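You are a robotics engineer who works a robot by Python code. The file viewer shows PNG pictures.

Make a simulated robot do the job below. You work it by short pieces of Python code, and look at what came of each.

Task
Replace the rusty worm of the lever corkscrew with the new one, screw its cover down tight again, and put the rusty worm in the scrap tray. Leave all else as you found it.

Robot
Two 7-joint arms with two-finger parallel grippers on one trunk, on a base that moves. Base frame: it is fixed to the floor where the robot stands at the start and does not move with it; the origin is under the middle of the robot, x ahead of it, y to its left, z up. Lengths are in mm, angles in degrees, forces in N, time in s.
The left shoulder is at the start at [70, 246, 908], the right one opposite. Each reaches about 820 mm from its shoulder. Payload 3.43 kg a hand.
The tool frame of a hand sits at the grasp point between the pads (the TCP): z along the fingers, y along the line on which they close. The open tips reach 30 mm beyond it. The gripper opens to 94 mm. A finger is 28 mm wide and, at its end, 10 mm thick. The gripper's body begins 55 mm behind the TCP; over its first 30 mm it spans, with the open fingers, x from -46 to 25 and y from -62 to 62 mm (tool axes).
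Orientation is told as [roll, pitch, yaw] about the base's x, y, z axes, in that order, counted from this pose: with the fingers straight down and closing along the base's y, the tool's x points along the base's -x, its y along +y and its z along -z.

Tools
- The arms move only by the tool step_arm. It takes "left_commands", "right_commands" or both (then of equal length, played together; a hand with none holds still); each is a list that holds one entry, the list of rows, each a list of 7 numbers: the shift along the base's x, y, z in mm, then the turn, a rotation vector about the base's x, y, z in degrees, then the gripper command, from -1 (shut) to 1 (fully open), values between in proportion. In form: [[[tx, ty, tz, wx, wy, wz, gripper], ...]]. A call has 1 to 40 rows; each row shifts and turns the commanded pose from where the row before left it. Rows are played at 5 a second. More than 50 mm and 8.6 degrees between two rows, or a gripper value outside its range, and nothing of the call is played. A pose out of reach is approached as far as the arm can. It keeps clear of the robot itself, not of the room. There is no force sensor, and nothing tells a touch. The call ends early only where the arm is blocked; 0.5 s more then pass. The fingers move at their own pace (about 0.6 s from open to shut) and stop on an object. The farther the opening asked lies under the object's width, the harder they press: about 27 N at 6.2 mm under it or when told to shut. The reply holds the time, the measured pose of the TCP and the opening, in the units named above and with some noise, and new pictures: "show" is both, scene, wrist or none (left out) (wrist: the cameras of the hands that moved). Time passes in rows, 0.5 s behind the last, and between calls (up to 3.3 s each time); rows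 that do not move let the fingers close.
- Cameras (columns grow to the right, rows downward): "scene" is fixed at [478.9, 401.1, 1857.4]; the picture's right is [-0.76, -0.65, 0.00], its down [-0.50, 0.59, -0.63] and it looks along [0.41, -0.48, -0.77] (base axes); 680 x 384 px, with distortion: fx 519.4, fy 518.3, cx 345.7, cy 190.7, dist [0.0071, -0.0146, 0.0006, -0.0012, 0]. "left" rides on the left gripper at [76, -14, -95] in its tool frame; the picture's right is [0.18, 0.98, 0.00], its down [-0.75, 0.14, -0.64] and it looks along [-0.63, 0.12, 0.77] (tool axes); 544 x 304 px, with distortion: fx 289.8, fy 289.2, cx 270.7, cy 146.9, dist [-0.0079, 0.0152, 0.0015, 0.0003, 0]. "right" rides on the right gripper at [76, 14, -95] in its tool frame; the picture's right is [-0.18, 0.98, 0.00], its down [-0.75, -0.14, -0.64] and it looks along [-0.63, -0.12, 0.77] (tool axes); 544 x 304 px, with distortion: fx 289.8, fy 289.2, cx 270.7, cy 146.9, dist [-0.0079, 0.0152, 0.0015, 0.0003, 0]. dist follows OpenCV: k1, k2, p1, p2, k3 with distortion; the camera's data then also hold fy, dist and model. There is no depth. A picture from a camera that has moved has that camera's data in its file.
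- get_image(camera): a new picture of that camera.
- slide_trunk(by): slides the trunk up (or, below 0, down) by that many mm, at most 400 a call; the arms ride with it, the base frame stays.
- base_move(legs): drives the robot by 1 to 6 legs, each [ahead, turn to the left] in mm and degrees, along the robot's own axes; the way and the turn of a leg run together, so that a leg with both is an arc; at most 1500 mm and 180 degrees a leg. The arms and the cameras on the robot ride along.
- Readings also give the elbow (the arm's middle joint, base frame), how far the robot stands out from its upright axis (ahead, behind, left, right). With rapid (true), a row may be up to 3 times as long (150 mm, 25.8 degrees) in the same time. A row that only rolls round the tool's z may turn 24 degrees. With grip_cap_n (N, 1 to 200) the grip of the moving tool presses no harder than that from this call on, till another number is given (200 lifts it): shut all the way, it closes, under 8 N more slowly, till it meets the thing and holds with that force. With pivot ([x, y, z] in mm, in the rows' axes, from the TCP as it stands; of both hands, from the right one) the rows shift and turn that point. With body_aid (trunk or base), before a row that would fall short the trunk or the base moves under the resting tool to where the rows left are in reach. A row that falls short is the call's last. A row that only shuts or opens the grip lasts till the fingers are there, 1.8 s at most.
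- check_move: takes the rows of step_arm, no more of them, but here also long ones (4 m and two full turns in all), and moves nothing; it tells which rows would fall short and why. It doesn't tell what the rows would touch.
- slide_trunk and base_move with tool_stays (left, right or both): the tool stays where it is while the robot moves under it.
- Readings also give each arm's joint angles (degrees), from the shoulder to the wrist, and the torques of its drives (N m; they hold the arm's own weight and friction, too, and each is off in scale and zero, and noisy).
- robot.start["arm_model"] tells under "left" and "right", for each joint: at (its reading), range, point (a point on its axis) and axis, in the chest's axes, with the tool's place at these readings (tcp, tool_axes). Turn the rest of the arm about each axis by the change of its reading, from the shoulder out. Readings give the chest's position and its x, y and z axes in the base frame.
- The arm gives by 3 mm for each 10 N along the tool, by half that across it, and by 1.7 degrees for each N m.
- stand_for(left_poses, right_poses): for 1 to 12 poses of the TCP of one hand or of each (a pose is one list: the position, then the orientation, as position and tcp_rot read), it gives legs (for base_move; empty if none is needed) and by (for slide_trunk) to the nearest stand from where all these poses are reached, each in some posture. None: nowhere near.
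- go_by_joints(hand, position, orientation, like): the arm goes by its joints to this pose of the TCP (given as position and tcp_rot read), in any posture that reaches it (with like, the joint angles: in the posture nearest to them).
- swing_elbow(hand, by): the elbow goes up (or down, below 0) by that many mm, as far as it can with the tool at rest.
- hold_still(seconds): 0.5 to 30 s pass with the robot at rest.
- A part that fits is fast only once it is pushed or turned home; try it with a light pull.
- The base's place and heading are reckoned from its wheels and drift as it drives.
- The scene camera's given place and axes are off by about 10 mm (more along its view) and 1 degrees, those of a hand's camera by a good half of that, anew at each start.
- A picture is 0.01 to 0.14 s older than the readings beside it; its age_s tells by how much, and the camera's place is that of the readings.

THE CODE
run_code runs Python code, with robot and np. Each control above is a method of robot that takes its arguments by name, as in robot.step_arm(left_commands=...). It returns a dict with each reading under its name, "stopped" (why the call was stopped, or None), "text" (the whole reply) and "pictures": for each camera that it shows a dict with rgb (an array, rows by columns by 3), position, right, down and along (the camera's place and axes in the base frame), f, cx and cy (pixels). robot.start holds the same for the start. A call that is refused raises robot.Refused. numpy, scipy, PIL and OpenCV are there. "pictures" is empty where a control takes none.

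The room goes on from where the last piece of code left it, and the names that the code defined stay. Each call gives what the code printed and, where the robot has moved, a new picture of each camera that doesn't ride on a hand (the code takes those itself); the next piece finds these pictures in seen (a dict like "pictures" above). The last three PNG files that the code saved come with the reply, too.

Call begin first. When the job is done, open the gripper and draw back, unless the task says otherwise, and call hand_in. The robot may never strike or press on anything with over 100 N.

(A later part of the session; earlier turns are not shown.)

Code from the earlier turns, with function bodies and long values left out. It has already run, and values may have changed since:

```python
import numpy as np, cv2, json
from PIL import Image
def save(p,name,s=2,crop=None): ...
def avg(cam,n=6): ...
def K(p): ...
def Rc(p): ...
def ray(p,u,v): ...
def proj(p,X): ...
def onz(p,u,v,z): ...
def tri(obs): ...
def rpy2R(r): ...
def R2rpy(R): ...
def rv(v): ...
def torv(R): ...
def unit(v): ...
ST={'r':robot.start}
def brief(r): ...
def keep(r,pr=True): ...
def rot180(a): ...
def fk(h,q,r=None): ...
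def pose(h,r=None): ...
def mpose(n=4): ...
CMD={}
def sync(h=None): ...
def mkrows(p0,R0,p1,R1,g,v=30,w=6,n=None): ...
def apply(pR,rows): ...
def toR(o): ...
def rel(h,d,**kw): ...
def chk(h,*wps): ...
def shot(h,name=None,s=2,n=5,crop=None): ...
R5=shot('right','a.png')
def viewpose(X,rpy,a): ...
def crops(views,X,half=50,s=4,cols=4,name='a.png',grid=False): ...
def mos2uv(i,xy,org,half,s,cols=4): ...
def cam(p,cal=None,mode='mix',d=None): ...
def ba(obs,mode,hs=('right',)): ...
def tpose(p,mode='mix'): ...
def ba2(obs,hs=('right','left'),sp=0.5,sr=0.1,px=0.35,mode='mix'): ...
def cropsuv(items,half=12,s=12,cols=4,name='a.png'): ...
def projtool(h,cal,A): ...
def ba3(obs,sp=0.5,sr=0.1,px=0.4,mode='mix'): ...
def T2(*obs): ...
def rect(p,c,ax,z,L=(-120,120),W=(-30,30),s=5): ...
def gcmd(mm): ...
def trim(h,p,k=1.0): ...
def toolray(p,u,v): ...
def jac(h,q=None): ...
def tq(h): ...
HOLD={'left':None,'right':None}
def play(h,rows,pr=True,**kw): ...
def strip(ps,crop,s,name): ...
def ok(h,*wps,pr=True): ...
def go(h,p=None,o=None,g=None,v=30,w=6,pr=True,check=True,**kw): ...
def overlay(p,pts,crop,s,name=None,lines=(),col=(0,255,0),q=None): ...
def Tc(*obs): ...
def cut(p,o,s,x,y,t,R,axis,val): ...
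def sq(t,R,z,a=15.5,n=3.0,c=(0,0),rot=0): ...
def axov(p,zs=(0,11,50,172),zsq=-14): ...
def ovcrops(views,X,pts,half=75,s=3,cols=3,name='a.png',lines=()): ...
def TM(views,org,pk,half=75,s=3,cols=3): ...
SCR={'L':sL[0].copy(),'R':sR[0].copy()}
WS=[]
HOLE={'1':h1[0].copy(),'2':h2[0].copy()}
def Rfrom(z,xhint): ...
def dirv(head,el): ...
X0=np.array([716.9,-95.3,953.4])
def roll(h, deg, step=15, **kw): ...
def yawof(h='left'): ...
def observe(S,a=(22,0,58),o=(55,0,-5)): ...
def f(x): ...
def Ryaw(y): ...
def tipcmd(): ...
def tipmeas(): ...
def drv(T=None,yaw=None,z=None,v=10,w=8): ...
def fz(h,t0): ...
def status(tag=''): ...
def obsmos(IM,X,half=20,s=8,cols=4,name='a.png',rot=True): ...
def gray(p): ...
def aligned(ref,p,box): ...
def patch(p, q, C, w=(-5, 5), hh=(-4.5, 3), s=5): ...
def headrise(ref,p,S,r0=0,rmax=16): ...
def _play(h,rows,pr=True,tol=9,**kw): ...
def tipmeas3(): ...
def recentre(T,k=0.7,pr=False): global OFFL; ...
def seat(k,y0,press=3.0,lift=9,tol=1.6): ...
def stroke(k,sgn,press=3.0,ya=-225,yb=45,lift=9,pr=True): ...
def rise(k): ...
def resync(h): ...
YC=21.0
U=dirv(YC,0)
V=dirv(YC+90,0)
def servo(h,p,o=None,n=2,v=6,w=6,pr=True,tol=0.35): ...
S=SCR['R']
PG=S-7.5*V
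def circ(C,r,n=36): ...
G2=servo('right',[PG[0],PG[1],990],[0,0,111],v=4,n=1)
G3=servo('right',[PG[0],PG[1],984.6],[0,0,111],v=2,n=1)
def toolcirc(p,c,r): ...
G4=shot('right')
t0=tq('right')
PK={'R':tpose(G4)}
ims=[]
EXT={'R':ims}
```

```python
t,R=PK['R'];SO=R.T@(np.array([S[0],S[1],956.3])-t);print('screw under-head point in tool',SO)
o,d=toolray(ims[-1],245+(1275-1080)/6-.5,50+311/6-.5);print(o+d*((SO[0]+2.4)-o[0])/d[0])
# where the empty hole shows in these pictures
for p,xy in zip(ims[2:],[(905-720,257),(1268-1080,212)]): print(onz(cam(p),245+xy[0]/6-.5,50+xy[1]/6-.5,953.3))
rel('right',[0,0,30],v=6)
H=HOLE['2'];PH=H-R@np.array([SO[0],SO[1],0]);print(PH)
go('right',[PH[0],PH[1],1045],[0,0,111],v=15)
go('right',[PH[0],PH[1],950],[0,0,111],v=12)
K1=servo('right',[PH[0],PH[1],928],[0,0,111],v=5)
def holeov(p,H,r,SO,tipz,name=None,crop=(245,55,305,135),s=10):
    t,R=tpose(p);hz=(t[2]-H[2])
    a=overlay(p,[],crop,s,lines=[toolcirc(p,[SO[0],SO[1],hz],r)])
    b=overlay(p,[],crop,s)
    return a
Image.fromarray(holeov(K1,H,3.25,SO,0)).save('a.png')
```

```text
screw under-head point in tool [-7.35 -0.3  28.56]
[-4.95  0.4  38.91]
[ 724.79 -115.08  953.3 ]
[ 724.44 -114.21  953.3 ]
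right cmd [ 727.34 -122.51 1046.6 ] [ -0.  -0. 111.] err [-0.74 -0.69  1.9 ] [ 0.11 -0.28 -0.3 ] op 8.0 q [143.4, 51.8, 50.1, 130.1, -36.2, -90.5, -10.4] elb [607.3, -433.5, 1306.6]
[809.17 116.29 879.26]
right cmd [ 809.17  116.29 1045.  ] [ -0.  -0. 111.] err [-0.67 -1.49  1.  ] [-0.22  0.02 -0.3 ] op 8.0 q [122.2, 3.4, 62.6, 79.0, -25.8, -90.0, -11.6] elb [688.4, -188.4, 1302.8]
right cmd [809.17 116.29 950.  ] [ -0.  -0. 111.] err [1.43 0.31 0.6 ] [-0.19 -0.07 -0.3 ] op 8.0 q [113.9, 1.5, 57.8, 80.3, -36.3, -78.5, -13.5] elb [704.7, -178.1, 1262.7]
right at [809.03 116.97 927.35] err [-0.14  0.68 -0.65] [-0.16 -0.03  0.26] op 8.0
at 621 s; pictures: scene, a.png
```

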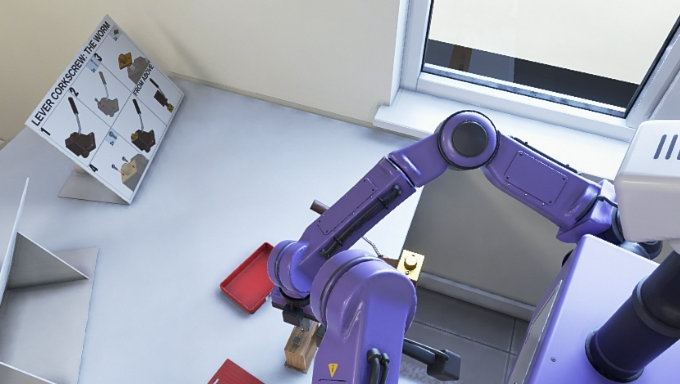

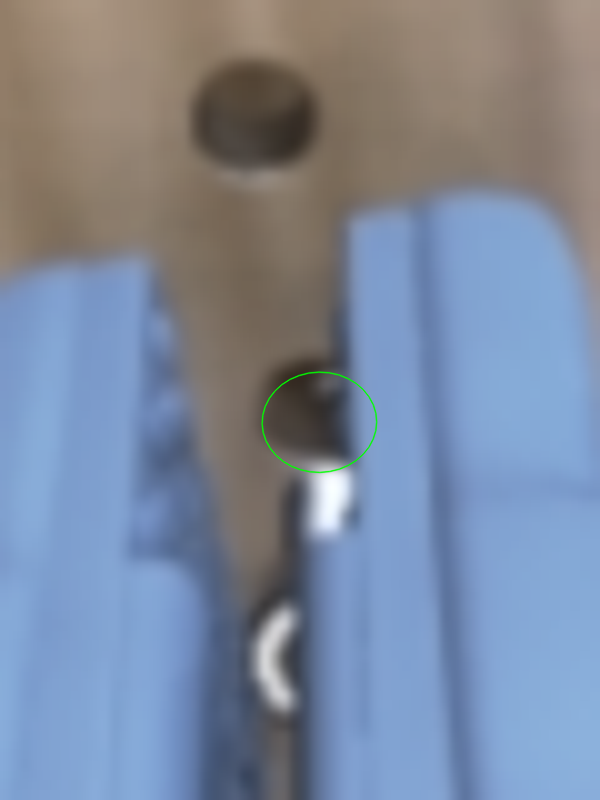

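```python
def topview(p,C,half=8,s=12,head=None):
    a,b=np.meshgrid(np.arange(-half,half,1/s)+.5/s,np.arange(-half,half,1/s)+.5/s)
    X=np.array(C)+a[...,None]*U+b[...,None]*V;uv=proj(cam(p),X.reshape(-1,3)).reshape(a.shape+(2,)).astype(np.float32)
    return cv2.remap(p['rgb'],uv[...,0],uv[...,1],cv2.INTER_CUBIC),X
def findhole(p,C,r=3.25,half=7,s=12):
    im,X=topview(p,C,half,s);g=im.astype(np.float32).mean(2)
    n=int((r+1.0)*s);yy,xx=np.mgrid[-n:n+1,-n:n+1];rr=np.hypot(xx,yy)/s
    k=((rr>r)&(rr<r+0.9))/((rr>r)&(rr<r+0.9)).sum()-((rr<r)&(rr>r-0.9))/((rr<r)&(rr>r-0.9)).sum()
    m=cv2.filter2D(g,-1,k.astype(np.float32));m[:n]=-1e3;m[-n:]=-1e3;m[:,:n]=-1e3;m[:,-n:]=-1e3
    i,j=np.unravel_index(m.argmax(),m.shape);return X[i,j],m.max()
for p in WS: print(findhole(p,HOLE['1'])[0]-HOLE['1'],findhole(p,HOLE['2'])[0]-HOLE['2'])
print(findhole(K1,HOLE['1']))
K2=servo('right',[PH[0],PH[1],920.5],[0,0,111],v=3,n=1)
def shank_err(p,H,Hother,SO):
    t,R=tpose(p);hp=findhole(p,Hother)[0]+(H-Hother);e=hp-(t+R@np.array([SO[0],SO[1],38.7]));return e
e=shank_err(K2,HOLE['2'],HOLE['1'],SO);print(e)
ims=[K2]
for i in range(3):
    if np.linalg.norm(e[:2])<0.35: break
    rel('right',[e[0]*.8,e[1]*.8,0],pr=False);p=shot('right');ims.append(p);e=shank_err(p,HOLE['2'],HOLE['1'],SO);print(e)
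Image.fromarray(np.hstack([holeov(p,H,3.25,SO,0,s=7) for p in ims[-3:]])).save('a.png')
```

```text
[-0.18 -0.11  0.  ] [-0.18 -0.11  0.  ]
[ 0.63 -0.6   0.  ] [2.84 0.15 0.  ]
[0.09 0.35 0.  ] [0.06 0.42 0.  ]
[-0.27  0.12  0.  ] [-0.22  0.23  0.  ]
(array([813.47, 106.28, 879.2 ]), np.float32(38.581196))
right at [808.28 115.41 919.05] err [-0.9  -0.88 -1.45] [0.18 0.28 0.29] op 8.0
[ 0.95 -0.23 -1.13]
[-0.43 -0.33 -2.7 ]
[ 0.66 -0.02 -3.5 ]
[ 0.24 -0.37 -1.82]
at 624 s; pictures: scene, a.png
```

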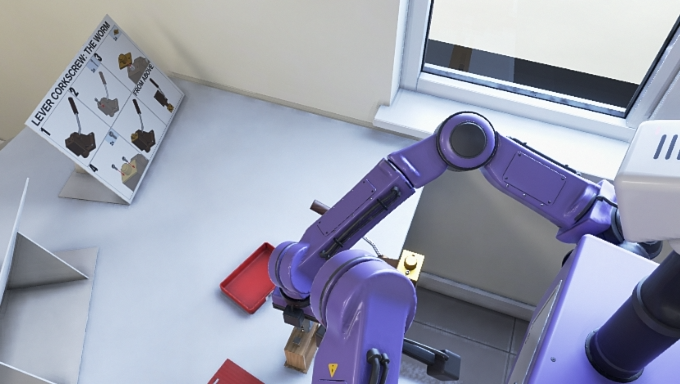

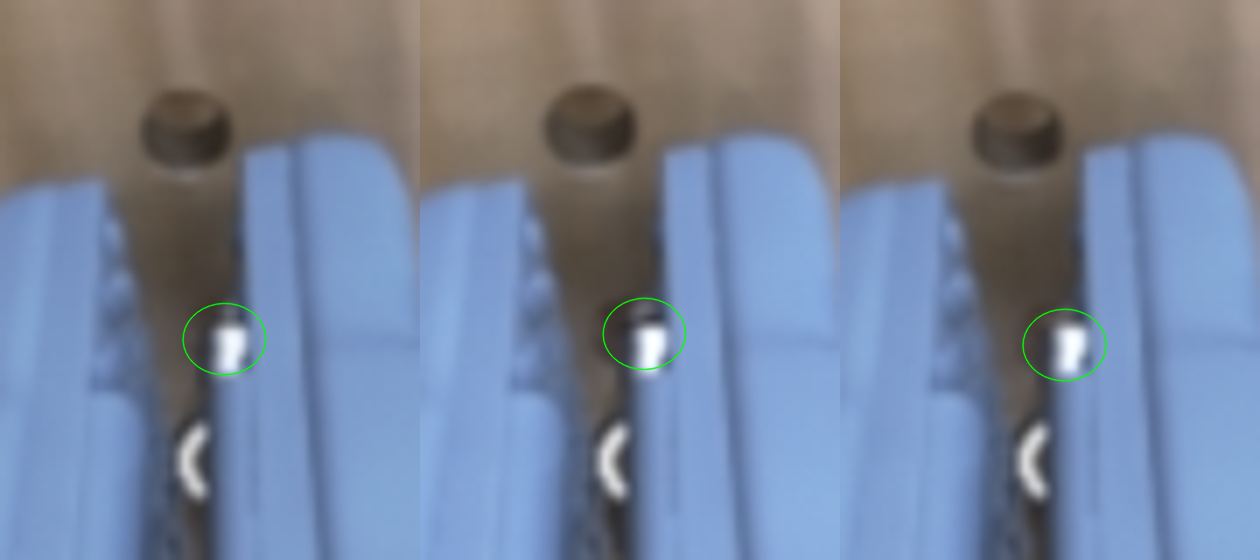

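```python
SO[1]=0
def headshift(p0,p1,box=(266,108,278,130)):
    a=gray(p0)[box[1]:box[3],box[0]:box[2]];b=gray(p1)[box[1]-4:box[3]+4,box[0]-3:box[2]+3]
    a=cv2.resize(a,None,fx=5,fy=5,interpolation=cv2.INTER_CUBIC);b=cv2.resize(b,None,fx=5,fy=5,interpolation=cv2.INTER_CUBIC)
    _,v,_,l=cv2.minMaxLoc(cv2.matchTemplate(b,a,cv2.TM_CCOEFF_NORMED));return l[0]/5-3,l[1]/5-4,round(v,2)
p0=ims[-1];t0=tq('right');ims=[p0]
for i in range(6):
    rel('right',[0,0,-1.6],pr=False);p=shot('right',n=3);ims.append(p);hs=headshift(p0,p);z=tpose(p)[0][2]
    print('cmd %.1f z %.1f'%(CMD['right'][0][2],z),'Fz %.1f'%fz('right',t0),hs,shank_err(p,HOLE['2'],HOLE['1'],SO))
    if abs(hs[1])>0.9 or z<911 or fz('right',t0)>5: break
strip(ims,(255,65,290,135),6,'a.png')
```

```text
cmd 918.9 z 919.2 Fz 0.7 (0.0, 0.0, 1.0) [ 0.23 -0.05 -1.31]
cmd 917.3 z 917.2 Fz 0.5 (0.0, 0.0, 0.99) [-0.19 -0.11  0.73]
cmd 915.7 z 914.9 Fz 0.3 (0.0, 0.0, 0.98) [-0.13 -0.46  3.06]
cmd 914.1 z 914.1 Fz 0.6 (0.0, 0.0, 0.96) [0.28 0.54 3.86]
cmd 912.5 z 911.8 Fz 0.6 (0.0, 0.0, 0.95) [ 0.82 -0.97  6.11]
cmd 910.9 z 910.6 Fz 0.5 (0.0, 0.20000000000000018, 0.92) [-0.93 -0.98  7.35]
at 627 s; pictures: scene, a.png
```

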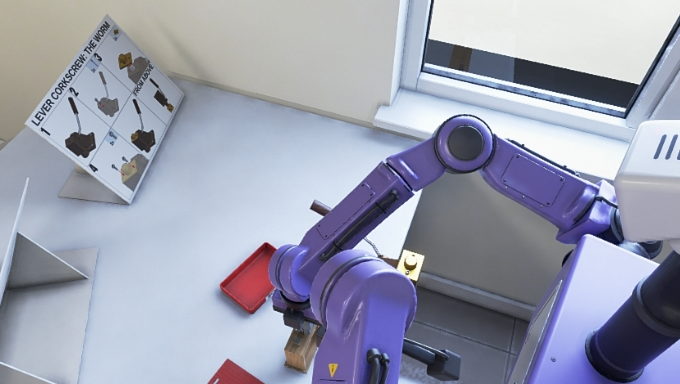

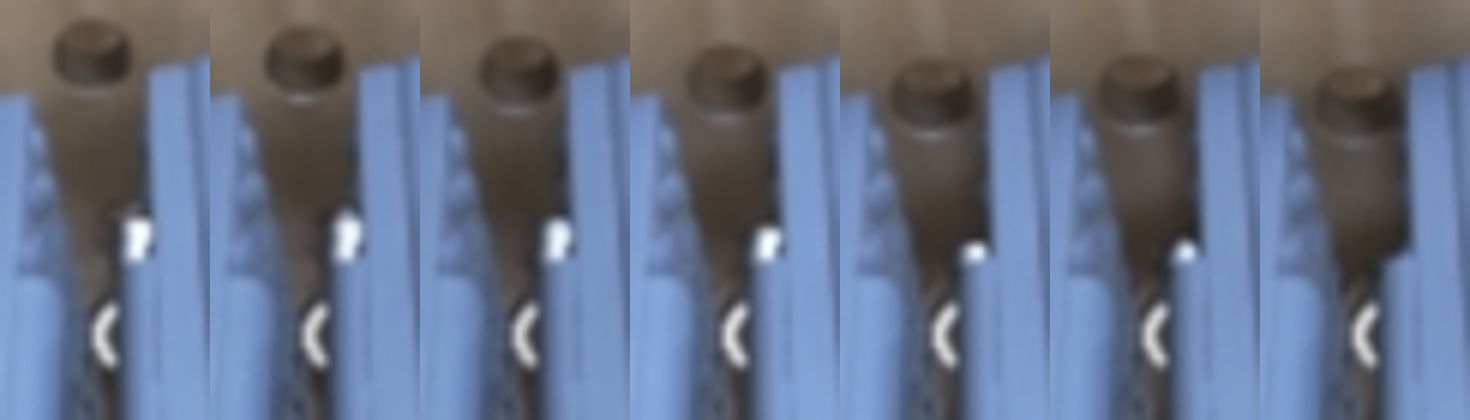

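```python
HOLD['right']=None
play('right',[[0,0,0,0,0,0,gcmd(18)]]*2)
a=shot('right')
rel('right',[0,0,25],v=5);b=shot('right')
strip([a,b],(225,40,325,150),6,'a.png')
go('right',[PH[0],PH[1],1040],v=20)
S=SCR['L'];PG=S+7.5*V
go('right',[PG[0]+30,PG[1]+60,1045],[0,0,20],v=20,w=8)
go('right',[PG[0],PG[1],1040],[0,0,-69],v=20,w=8)
G1=servo('right',[PG[0],PG[1],1005],[0,0,-69])
G2=servo('right',[PG[0],PG[1],990],[0,0,-69],v=4,n=1)
Image.fromarray(np.hstack([overlay(p,[],(225,60,325,160),7,lines=[toolcirc(p,[-7.5,0,tpose(p)[0][2]-961],4.2)]) for p in [G1,G2]])).save('b.png')
```

```text
right cmd [810.12 115.82 910.9 ] [  0.  -0. 111.] err [ 0.08 -0.12  0.2 ] [0.21 0.29 0.2 ] op 17.8 q [110.2, 0.2, 55.3, 79.6, -39.7, -73.5, -15.4] elb [708.6, -169.6, 1239.3]
right cmd [810.12 115.82 935.9 ] [  0.  -0. 111.] err [-0.12  1.18  0.4 ] [0.21 0.29 0.2 ] op 17.8 q [112.0, 1.1, 57.1, 79.9, -37.9, -76.4, -14.6] elb [708.0, -177.1, 1254.6]
right cmd [ 809.17  116.29 1040.  ] [  0.  -0. 111.] err [0.03 0.21 1.4 ] [0.15 0.17 0.2 ] op 17.8 q [122.5, 3.0, 61.7, 79.0, -25.3, -88.7, -13.1] elb [687.5, -190.3, 1301.6]
right cmd [ 736.47   -8.28 1045.  ] [ 0.  0. 20.] err [-2.37  0.48  0.6 ] [ 0.26 -0.44  0.  ] op 17.8 q [154.7, 11.7, 39.4, 116.0, -13.6, -63.4, 60.0] elb [588.1, -258.4, 1408.8]
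right cmd [ 706.47  -68.28 1040.  ] [  0.  -0. -69.] err [-0.57  1.08  1.1 ] [-0.28 -0.11 -0.2 ] op 17.8 q [169.9, 7.7, 27.4, 128.6, -1.4, -54.9, 130.9] elb [516.8, -254.2, 1438.4]
right at [ 706.87  -67.96 1004.93] err [ 0.39  0.33 -0.07] [-0.2  -0.04 -0.07] op 17.8
right at [705.26 -67.96 989.84] err [-1.21  0.32 -0.16] [ 0.36 -0.04 -0.01] op 17.8
at 641 s; pictures: scene, a.png, b.png
```

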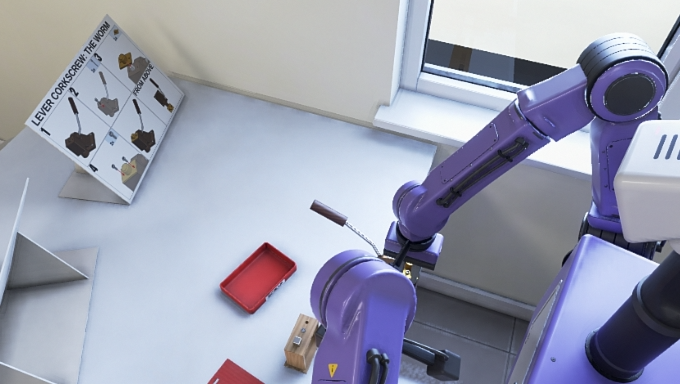

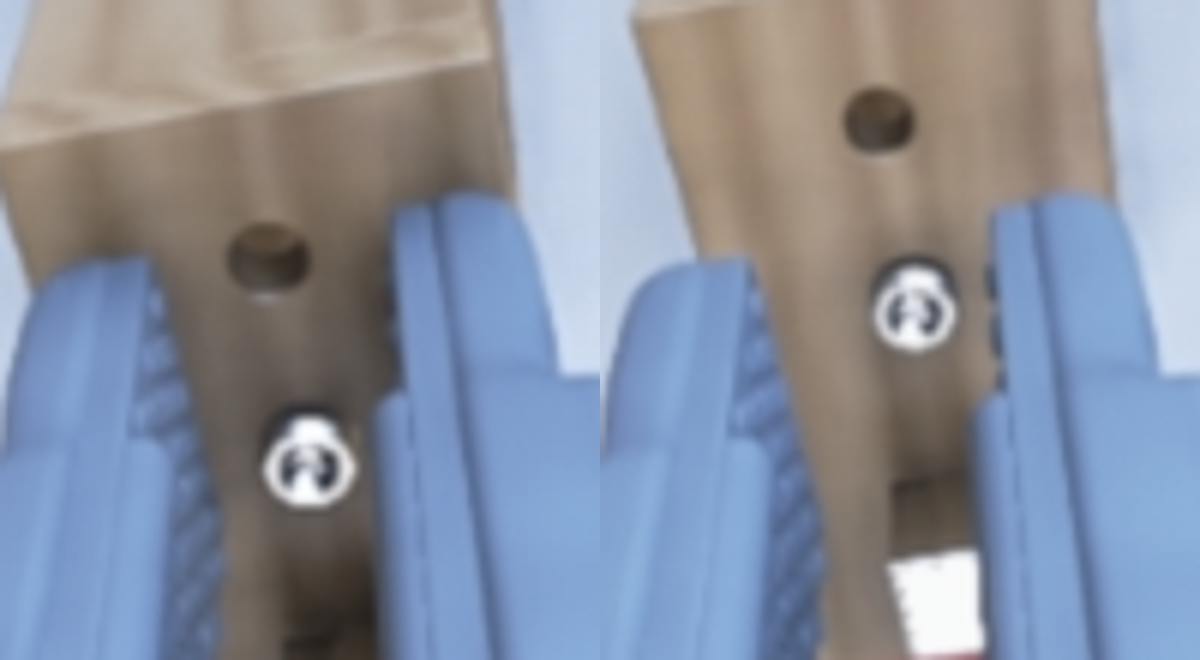

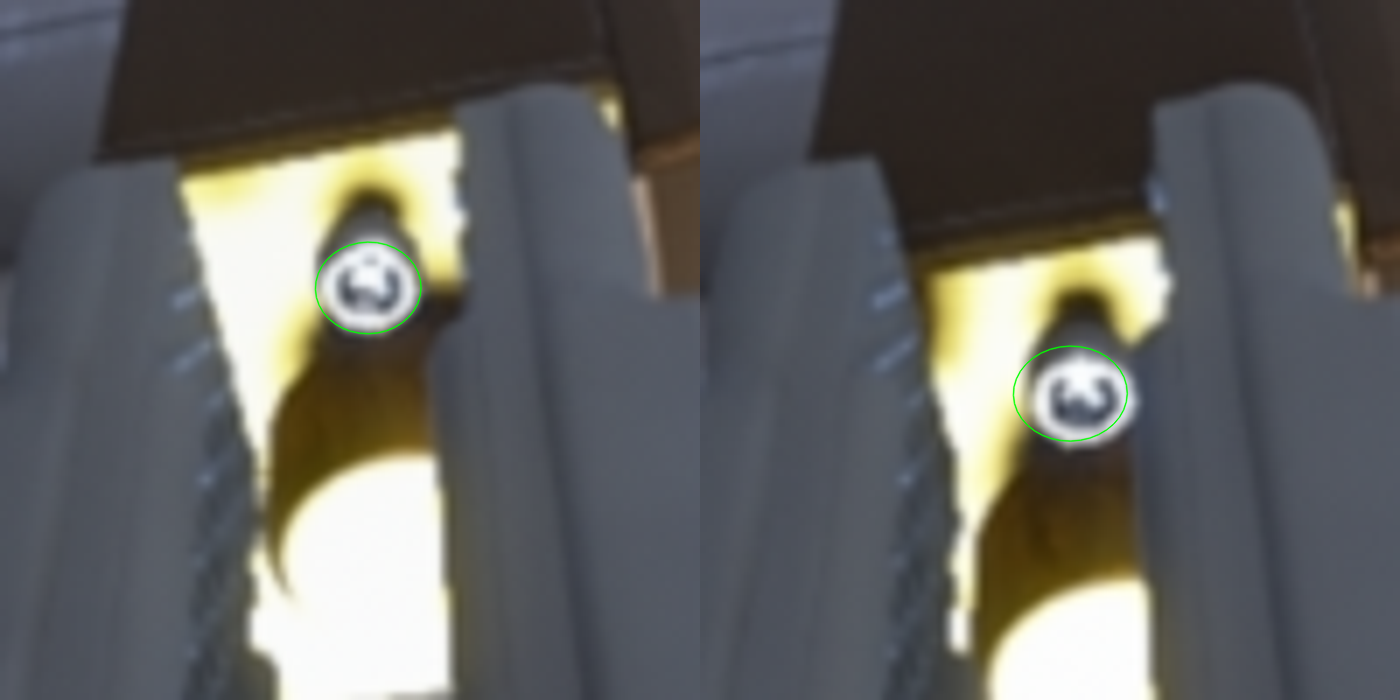

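```python
def findhead(p,C,half=7.5,s=12):
    im,X=topview(p,C,half,s);g=im[...,2].astype(np.float32)
    n=int(4.9*s);yy,xx=np.mgrid[-n:n+1,-n:n+1];rr=np.hypot(xx,yy)/s
    A=(rr>2.7)&(rr<3.6);B=(rr>1.3)&(rr<2.3);Cc=(rr>4.1)&(rr<4.8)
    k=A/A.sum()-0.7*B/B.sum()-0.3*Cc/Cc.sum()
    m=cv2.filter2D(g,-1,k.astype(np.float32));m[:n]=-1e3;m[-n:]=-1e3;m[:,:n]=-1e3;m[:,-n:]=-1e3
    i,j=np.unravel_index(m.argmax(),m.shape);return X[i,j],m.max()
def headtool(p,C):
    t,R=tpose(p);X,v=findhead(p,C);return R.T@(X-t),v
C=np.array([S[0],S[1],961.])
print(headtool(G1,C),headtool(G2,C),headtool(G3,np.array([*SCR['R'][:2],961.])))
def align_head(C,zt,xo=-7.5,n=4,tol=0.3):
    for i in range(n):
        p=shot('right',n=3);e,v=headtool(p,C);t,R=tpose(p);dz=zt-t[2];print('head in tool',e,round(v),'z',round(t[2],2))
        if abs(e[1])<tol and abs(e[0]-xo)<0.7 and abs(dz)<0.6 or i==n-1: break
        d=R@np.array([(e[0]-xo)*0.6,e[1]*0.85,0]);d[2]=dz*0.8;rel('right',d,v=2,pr=False)
    return p
t0=tq('right')
G3=align_head(C,984.6,n=6);print(fz('right',t0))
overlay(G3,[],(225,60,325,160),7,'a.png',lines=[toolcirc(G3,[-7.5,0,tpose(G3)[0][2]-961],4.2)]);
```

```text
(array([-7.55,  0.18, 43.96]), np.float32(74.43468)) (array([-8.35,  0.89, 28.8 ]), np.float32(87.58356)) (array([-6.67, -0.09, 23.47]), np.float32(79.25636))
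head in tool [-8.35  0.89 28.8 ] 89 z 989.84
head in tool [-7.63  0.16 24.72] 91 z 985.77
head in tool [-7.07  0.34 22.65] 90 z 983.69
head in tool [-7.04 -0.4  24.37] 89 z 985.42
head in tool [-7.44  0.41 24.  ] 89 z 985.05
head in tool [-7.61  0.17 24.04] 88 z 985.1
1.2544500273693562
at 644 s; pictures: scene, a.png
```

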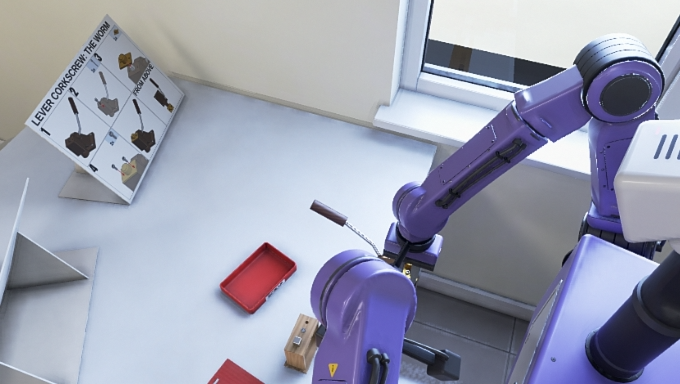

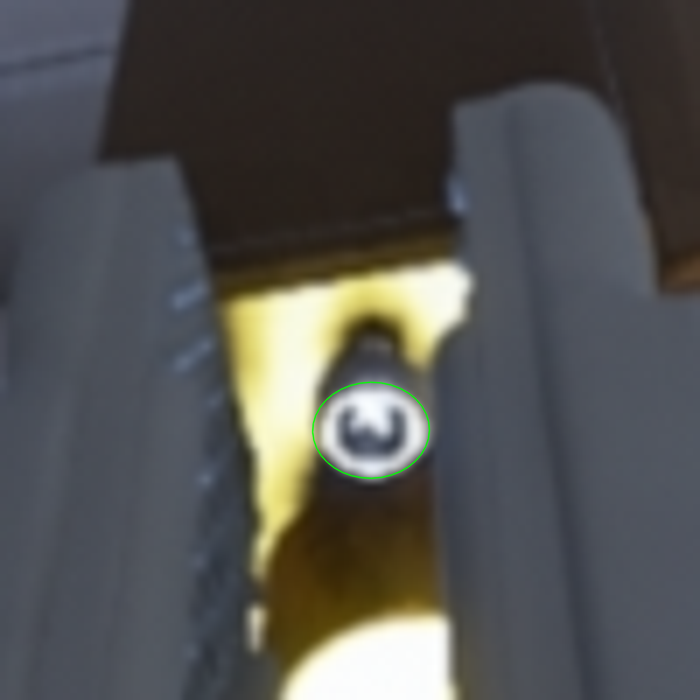

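```python
play('right',[[0,0,0,0,0,0,-1]]*3,grip_cap_n=12)
keep(robot.hold_still(seconds=0.5),False)
G4=shot('right');print(ST['r']['right_opening']);t0=tq('right')
assert 6<ST['r']['right_opening']<10
HOLD['right']=ST['r']['right_opening'];PK['L']=tpose(G4)
ims=[G4]
for d in [3,4,5,8,10]:
    rel('right',[0,0,d],v=1.5,pr=False);ims.append(shot('right'));print(round(fz('right',t0),1),headshift(G4,ims[-1]))
strip(ims,(250,60,290,135),6,'a.png');EXT['L']=ims
t,R=PK['L'];SO=R.T@(np.array([S[0],S[1],956.3])-t);print(SO)
```

```text
right cmd [707.59 -67.88 984.59] [  0.  -0. -69.] err [0.41 0.48 0.31] [ 0.45 -0.04 -0.  ] op 8.3 q [162.1, 4.2, 25.8, 130.3, -7.8, -42.2, 128.9] elb [553.0, -233.5, 1426.0]
8.3
-1.3 (0.0, 0.0, 0.92)
-1.1 (0.0, 0.20000000000000018, 0.61)
-1.0 (0.20000000000000018, 0.7999999999999998, 0.64)
-1.4 (0.0, -0.20000000000000018, 0.93)
-1.0 (-0.20000000000000018, 0.7999999999999998, 0.69)
[-8.45 -1.14 28.47]
at 652 s; pictures: scene, a.png
```

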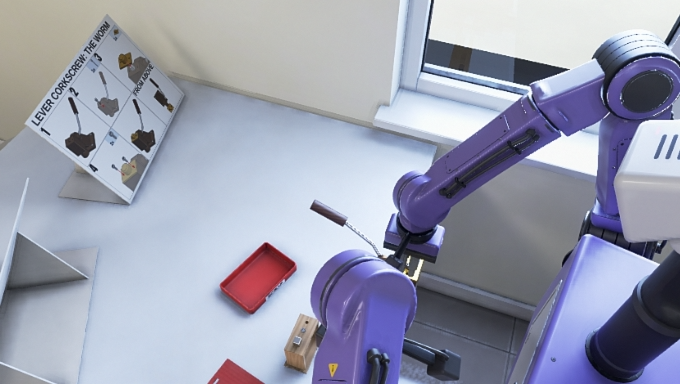

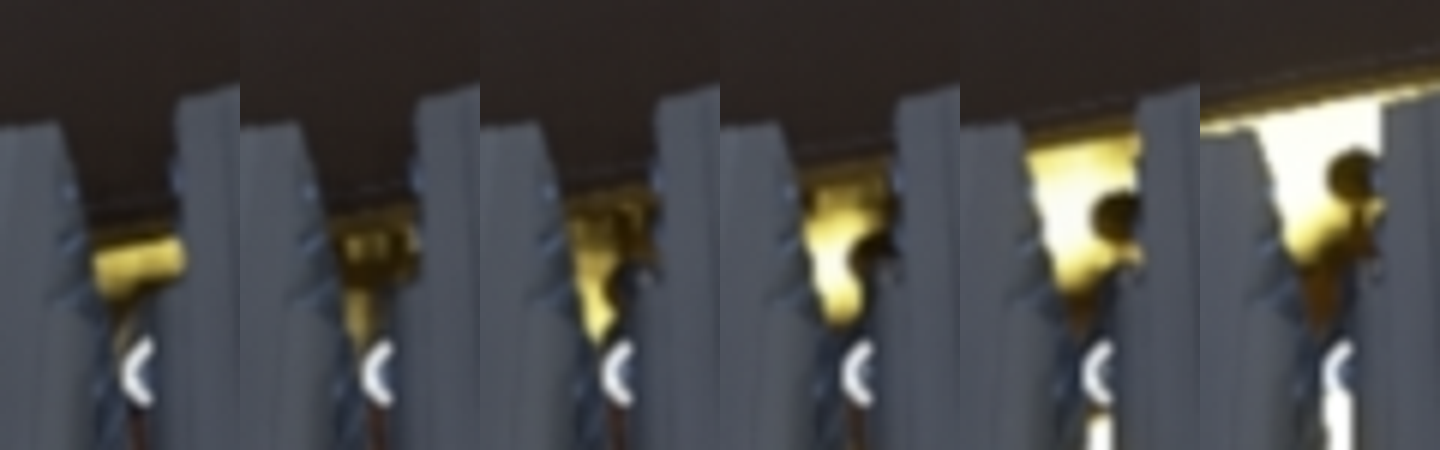

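```python
SO=np.array([-7.8,0,28.6])
rel('right',[0,0,30],v=6)
H=HOLE['1'];R=Ryaw(111);PH=H-R@np.array([SO[0],SO[1],0]);print(PH)
go('right',[760,10,1045],[0,0,20],v=15,w=6)
go('right',[PH[0],PH[1],1030],[0,0,111],v=15,w=6)
go('right',[PH[0],PH[1],950],[0,0,111],v=12)
K1=servo('right',[PH[0],PH[1],928],[0,0,111],v=5)
K2=servo('right',[PH[0],PH[1],921],[0,0,111],v=3,n=2)
Image.fromarray(np.hstack([holeov(p,H,3.25,SO,0,s=9) for p in [K1,K2]])).save('a.png')
```

```text
right cmd [ 707.59  -67.88 1044.59] [  0.  -0. -69.] err [-1.49  0.48 -1.49] [ 0.48 -0.14 -0.  ] op 8.3 q [169.9, 8.9, 27.5, 128.6, -2.0, -55.0, 131.2] elb [519.5, -259.8, 1436.9]
[816.06  99.41 879.2 ]
right cmd [ 760.   10. 1045.] [ 0.  0. 20.] err [-0.2  0.9 -0.6] [0.02 0.54 0.2 ] op 8.3 q [141.4, 17.0, 48.9, 108.0, -23.0, -74.2, 71.0] elb [642.1, -269.6, 1370.1]
right cmd [ 816.06   99.41 1030.  ] [ -0.  -0. 111.] err [-0.16  1.29 -0.9 ] [-0.19 -0.07  0.  ] op 8.3 q [114.3, 8.9, 69.9, 81.4, -34.7, -94.9, -7.0] elb [705.8, -213.6, 1269.8]
right cmd [816.06  99.41 950.  ] [ -0.  -0. 111.] err [-1.06  0.89 -0.7 ] [-0.19 -0.07  0.  ] op 8.3 q [106.4, 8.1, 66.8, 82.6, -45.2, -86.3, -7.9] elb [721.3, -210.0, 1231.7]
right at [815.62  99.46 928.29] err [-0.44  0.05  0.29] [-0.18 -0.04 -0.03] op 8.3
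right at [815.6   99.94 920.44] err [-0.46  0.53 -0.56] [0.07 0.25 0.03] op 8.3
at 667 s; pictures: scene, a.png
```

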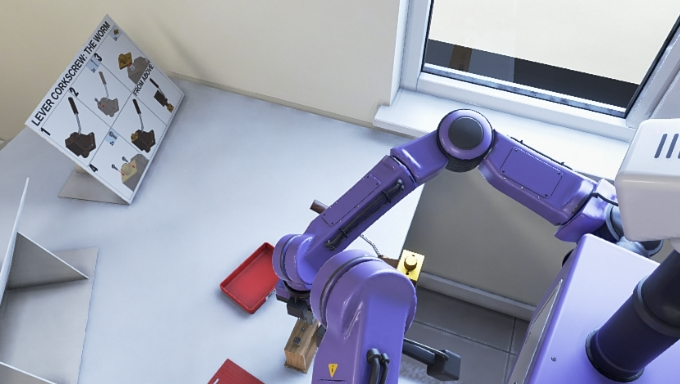

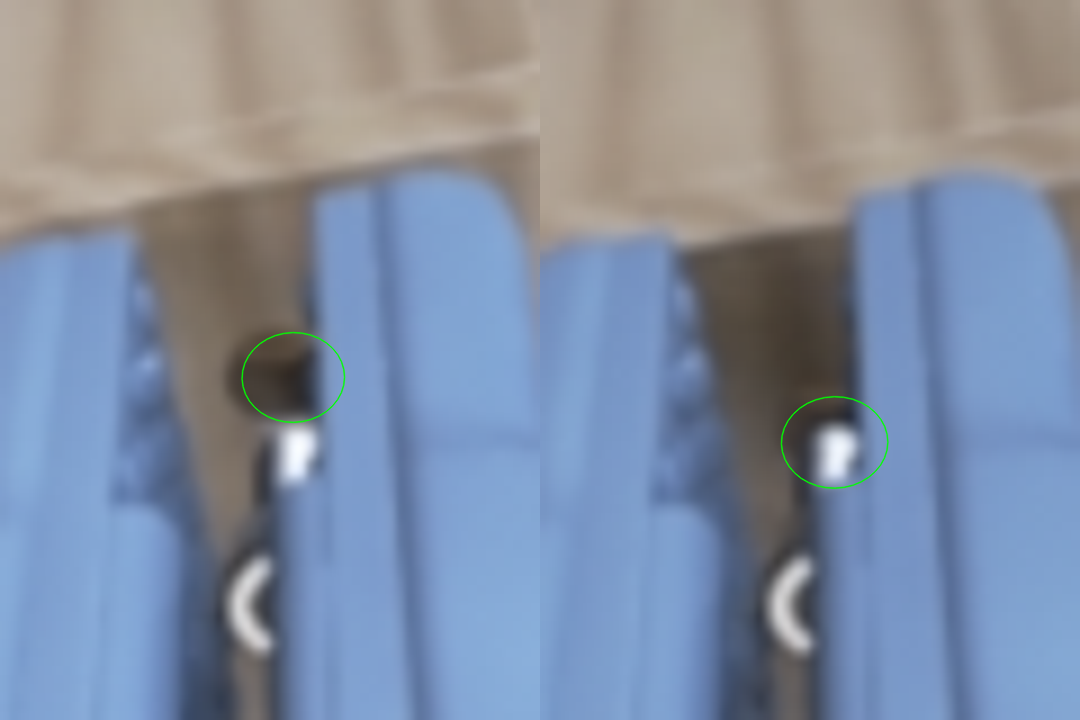

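```python
p0=K2;t0=tq('right');ims=[p0]
for i in range(7):
    rel('right',np.array([0,0,-1.6])+(0.5*U if i==0 else 0),pr=False);p=shot('right',n=3);ims.append(p);hs=headshift(p0,p);z=tpose(p)[0][2]
    print('cmd %.1f z %.1f'%(CMD['right'][0][2],z),'Fz %.1f'%fz('right',t0),hs,tpose(p)[0]-PH)
    if abs(hs[1])>0.9 or z<911.3 or fz('right',t0)>4: break
strip(ims,(255,65,290,135),5,'a.png')
```

```text
cmd 919.4 z 919.6 Fz 0.4 (0.0, 0.0, 1.0) [-0.02  0.31 40.35]
cmd 917.8 z 918.0 Fz 0.6 (0.0, 0.0, 0.99) [ 0.17  0.64 38.81]
cmd 916.2 z 916.3 Fz 0.5 (0.0, 0.0, 0.98) [ 0.73  0.54 37.12]
cmd 914.6 z 914.5 Fz 0.7 (0.0, 0.0, 0.96) [ 1.21  1.16 35.33]
cmd 913.0 z 912.8 Fz 0.8 (0.0, 0.0, 0.95) [ 1.11  0.38 33.61]
cmd 911.4 z 912.2 Fz 0.2 (0.0, 0.0, 0.93) [ 1.    0.62 33.  ]
cmd 909.8 z 910.6 Fz 0.0 (0.0, 0.0, 0.91) [ 1.35  1.39 31.44]
at 670 s; pictures: scene, a.png
```

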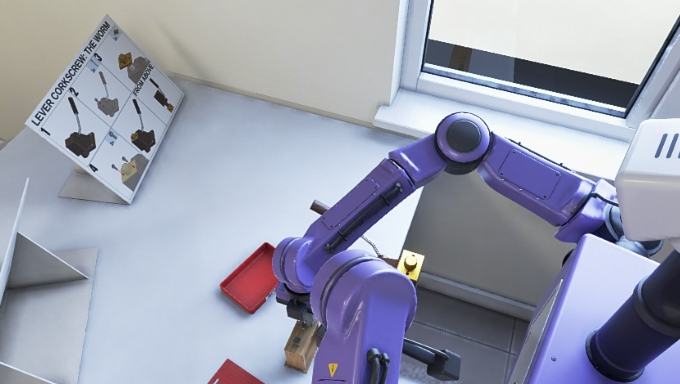

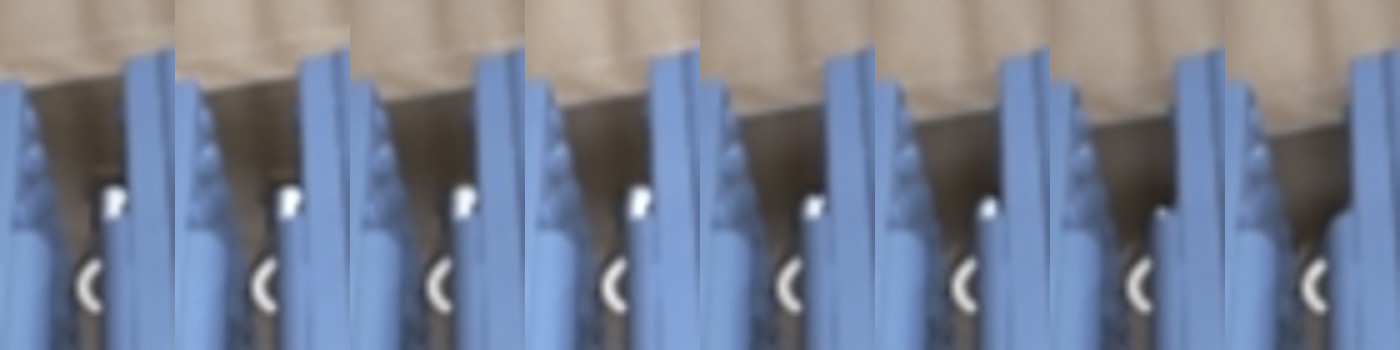

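```python
HOLD['right']=None
play('right',[[0,0,0,0,0,0,gcmd(18)]]*2)
rel('right',[0,0,30],v=5);b=shot('right')
save(b,'a.png',6,(215,20,335,150))
go('right',[PH[0],PH[1],1040],v=20)
go('right',[X0[0],X0[1],1040],[0,0,21],g=gcmd(60),v=20,w=8)
CV=[]
CV.append(servo('right',[X0[0],X0[1],1015],[0,0,21]))
CV.append(servo('right',[X0[0],X0[1],986],[0,0,21],v=4))
def rectl(c,yaw,a=22,b=30):
    u=dirv(yaw,0);v=dirv(yaw+90,0);return np.array([c+u*i*a+v*j*b for i,j in [(-1,-1),(-1,1),(1,1),(1,-1),(-1,-1)]])
Image.fromarray(np.hstack([overlay(p,[],(190,20,370,190),4,lines=[rectl(X0,YC,21.6,29.4),circ(X0+[0,0,16],12)]) for p in CV])).save('b.png')
```

```text
right cmd [816.53  99.59 909.8 ] [  0.  -0. 111.] err [1.67 1.61 2.3 ] [0.12 0.26 0.  ] op 18.0 q [102.8, 6.9, 64.3, 80.8, -48.8, -81.6, -10.1] elb [722.5, -201.5, 1212.1]
right cmd [816.53  99.59 939.8 ] [  0.  -0. 111.] err [-1.03  1.31  0.3 ] [0.15 0.17 0.  ] op 18.0 q [106.1, 7.9, 65.9, 82.2, -45.3, -84.8, -8.9] elb [722.1, -204.7, 1225.7]
right cmd [ 816.06   99.41 1040.  ] [  0.  -0. 111.] err [-0.56  0.29  0.9 ] [ 0.24  0.2  -0.1 ] op 18.0 q [115.2, 9.2, 70.8, 81.1, -33.2, -96.3, -6.6] elb [706.5, -216.0, 1274.6]
right cmd [ 716.9  -95.3 1040. ] [ 0.  0. 21.] err [-0.3  1.8 -0.1] [ 0.22 -0.02  0.3 ] op 59.7 q [151.7, 38.2, 41.7, 129.8, -32.2, -75.4, 72.2] elb [598.2, -382.4, 1360.7]
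right at [ 717.11  -95.75 1014.99] err [ 0.21 -0.45 -0.01] [-0.18 -0.35 -0.2 ] op 59.7
right at [716.95 -96.27 984.59] err [ 0.05 -0.97 -1.41] [0.13 0.02 0.19] op 59.7
at 682 s; pictures: scene, a.png, b.png
```

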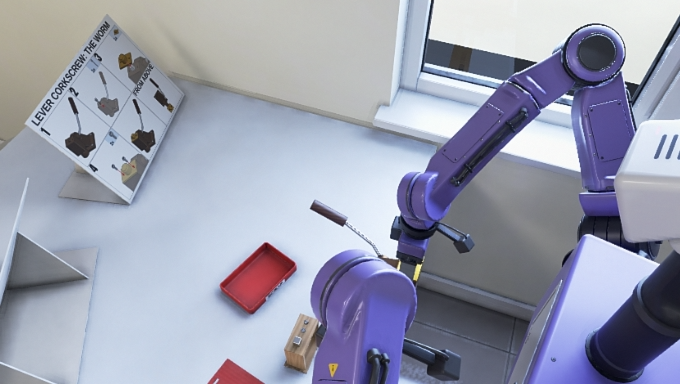

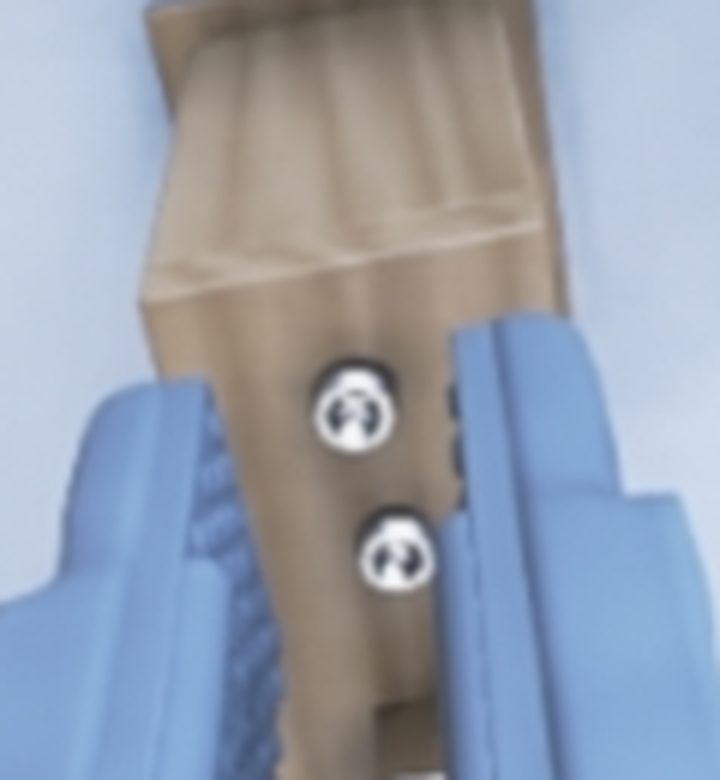

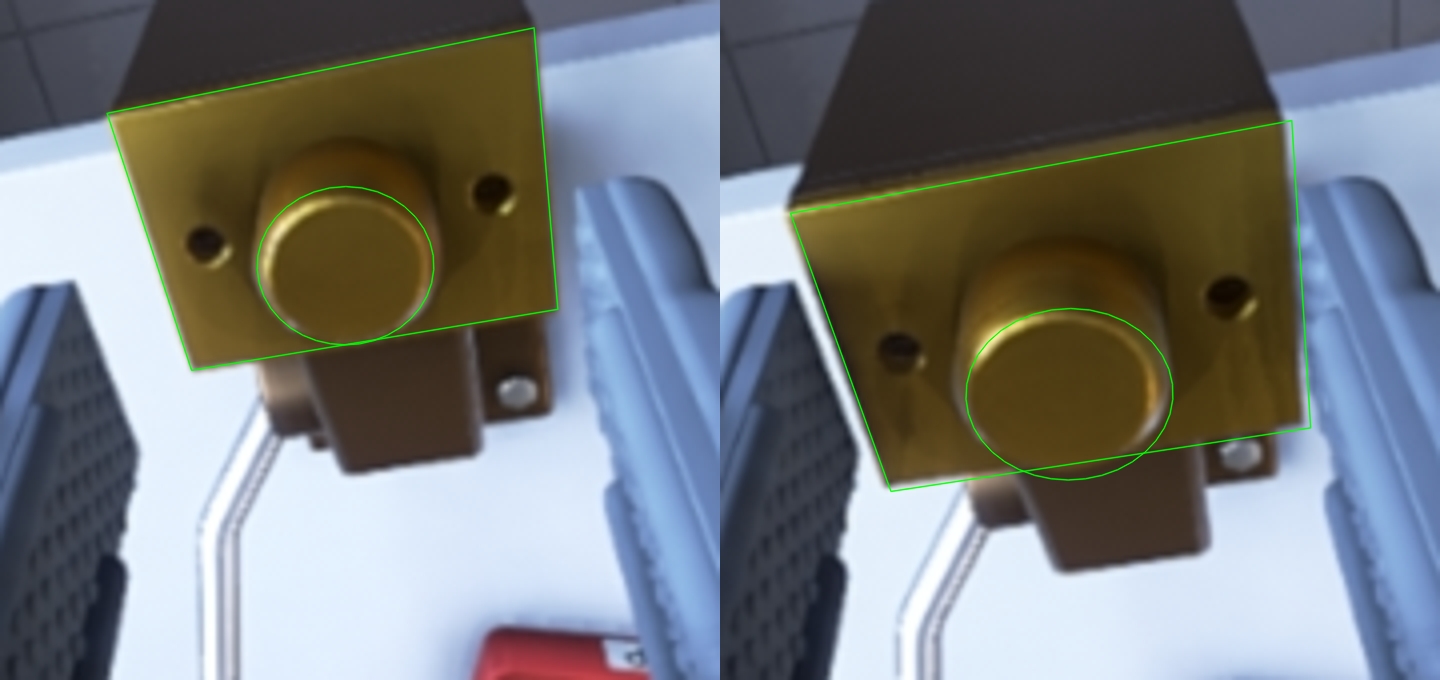

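```python
rel('right',[0,0.3,1.0],pr=False)
play('right',[[0,0,0,0,0,0,gcmd(36)]]*2)
CV.append(shot('right'))
play('right',[[0,0,0,0,0,0,-1]]*3,grip_cap_n=16)
keep(robot.hold_still(seconds=0.5),False)
C0=shot('right',n=8);print(ST['r']['right_opening'],tpose(C0)[0]);t0=tq('right')
assert 20<ST['r']['right_opening']<30
HOLD['right']=ST['r']['right_opening']
ims=[C0]
for d in [3,5,8,14]:
    rel('right',[0,0,d],v=1.5,pr=False);ims.append(shot('right'));print(round(fz('right',t0),1),tpose(ims[-1])[0])
    if fz('right',t0)<-8: break
strip(ims[:3],(195,0,355,170),3,'a.png');strip(ims[3:],(195,0,355,170),3,'b.png');CUP=ims
```

```text
right cmd [716.9 -95.  987. ] [ 0.  0. 21.] err [ 1.4  1.2 -2.3] [0.19 0.07 0.3 ] op 35.6 q [144.5, 36.7, 39.1, 131.1, -43.3, -67.3, 73.6] elb [624.5, -369.2, 1342.6]
right cmd [716.9 -95.  987. ] [ 0.  0. 21.] err [-0.6 -0.8  0.8] [0.19 0.07 0.3 ] op 25.6 q [144.7, 36.8, 39.1, 131.2, -43.2, -67.4, 73.6] elb [622.0, -369.2, 1345.1]
25.6 [717.04 -95.37 987.26]
-2.4 [716.63 -94.11 989.33]
-1.4 [716.19 -94.15 994.26]
-2.3 [ 717.43  -94.25 1002.54]
-1.6 [ 716.22  -94.49 1015.63]
at 692 s; pictures: scene, a.png, b.png
```

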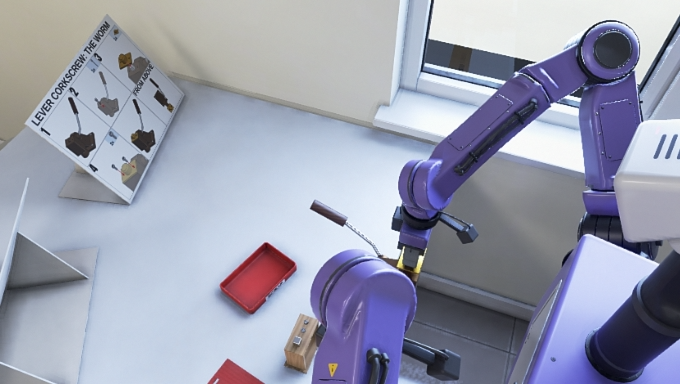

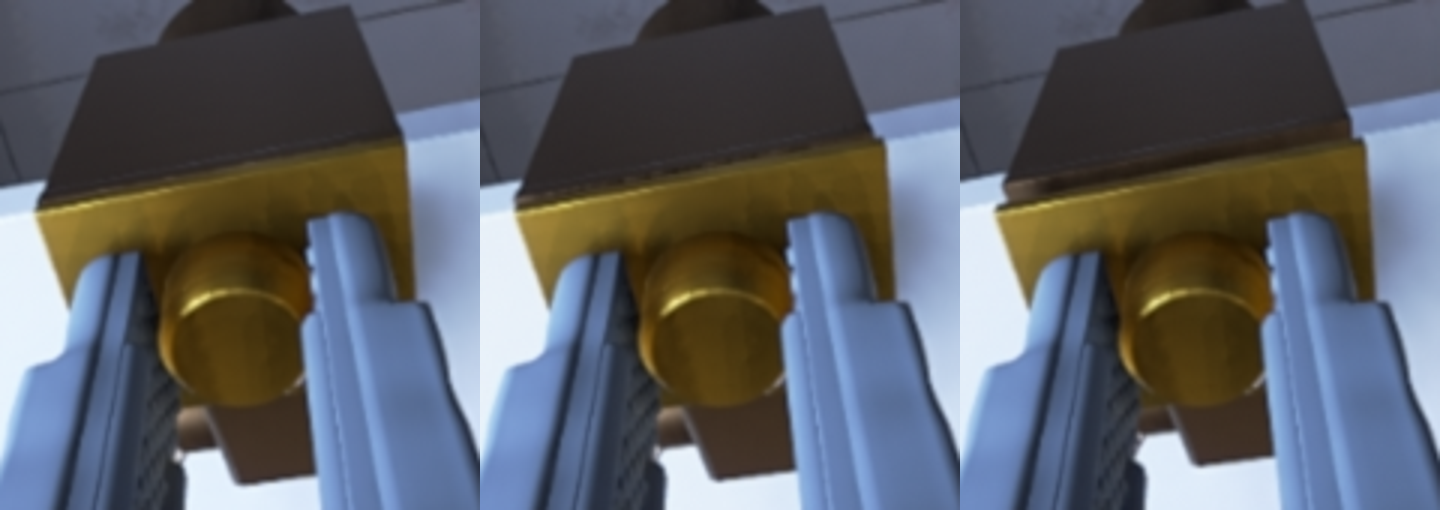

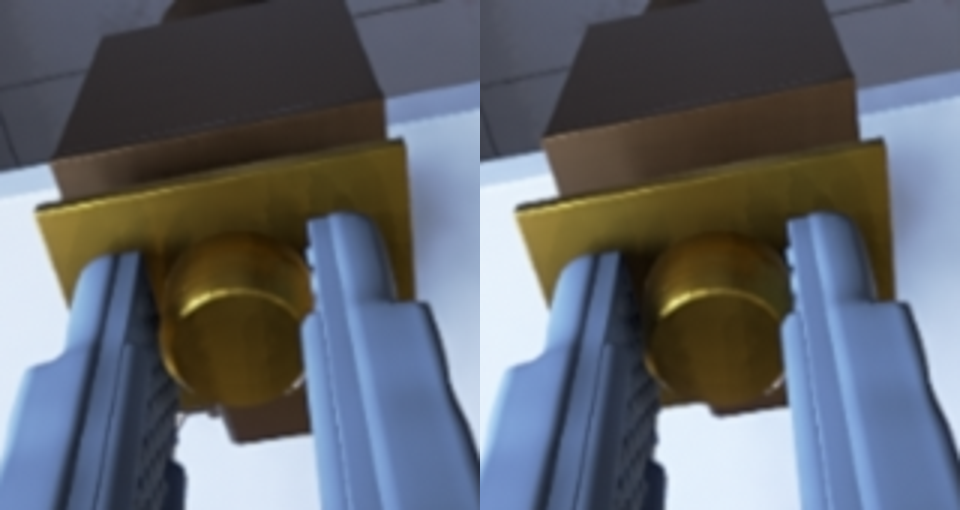

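```python
rel('right',[0,0,35],v=5)
a=shot('right','a.png')
print('edge',onz(cam(R5),60,101,800.5),onz(cam(R5),450,27,800.5))
PC=np.array([905,-250,0.])
go('right',[800,-220,1050],[0,0,21],v=15)
go('right',[PC[0],PC[1],950],[0,0,21],v=15)
b=servo('right',[PC[0],PC[1],855],[0,0,21],v=10,n=1);save(b,'b.png')
def touchdown(h,zmin,step=1.2,fmax=3.5,lag=1.6,pr=True):
    rel(h,[0,0,-step],pr=False);t0=tq(h);offs=[]
    while CMD[h][0][2]>zmin:
        rel(h,[0,0,-step],pr=False);z=tpose(shot(h,n=1))[0][2];F=fz(h,t0);offs.append(z-CMD[h][0][2]);base=np.median(offs[:max(1,len(offs)-2)])
        if pr: print('cmd %.1f z %.1f F %.1f'%(CMD[h][0][2],z,F))
        if F>fmax or (F>1.5 and offs[-1]-base>lag): return z
    return None
zt=touchdown('right',832,step=1.5);print(zt)
```

```text
right cmd [ 716.9  -95.  1052. ] [ 0.  0. 21.] err [ 0.8  0.2 -1.9] [0.19 0.07 0.3 ] op 25.6 q [152.6, 38.8, 42.2, 129.1, -30.3, -77.4, 72.0] elb [596.4, -380.8, 1361.6]
edge [ 853.59 -356.31  800.5 ] [682.08  86.85 800.5 ]
right cmd [ 800. -220. 1050.] [ 0.  0. 21.] err [ 0.4 -1.6 -1.1] [0.28 0.11 0.3 ] op 25.6 q [156.3, 56.9, 28.5, 119.0, -35.7, -91.1, 56.3] elb [569.4, -457.8, 1303.5]
right cmd [ 905. -250.  950.] [ 0.  0. 21.] err [ 0.7  0.1 -1.5] [0.19 0.07 0.3 ] op 25.6 q [129.3, 49.5, 33.7, 95.2, -43.6, -77.5, 38.4] elb [644.9, -422.6, 1261.9]
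right at [ 905.23 -248.91  854.44] err [ 0.23  1.09 -0.56] [ 0.16  0.12 -0.09] op 25.6
cmd 852.0 z 851.9 F 0.3
cmd 850.5 z 850.4 F 0.2
cmd 849.0 z 848.5 F 0.3
cmd 847.5 z 847.0 F 0.2
cmd 846.0 z 846.1 F 0.5
cmd 844.5 z 843.8 F 0.4
cmd 843.0 z 843.4 F 0.3
cmd 841.5 z 842.0 F 0.3
cmd 840.0 z 840.0 F 0.4
cmd 838.5 z 838.4 F 0.3
cmd 837.0 z 836.6 F 0.4
cmd 835.5 z 836.3 F 1.5
cmd 834.0 z 836.2 F 6.0
836.1978051464122
at 708 s; pictures: scene, a.png, b.png
```

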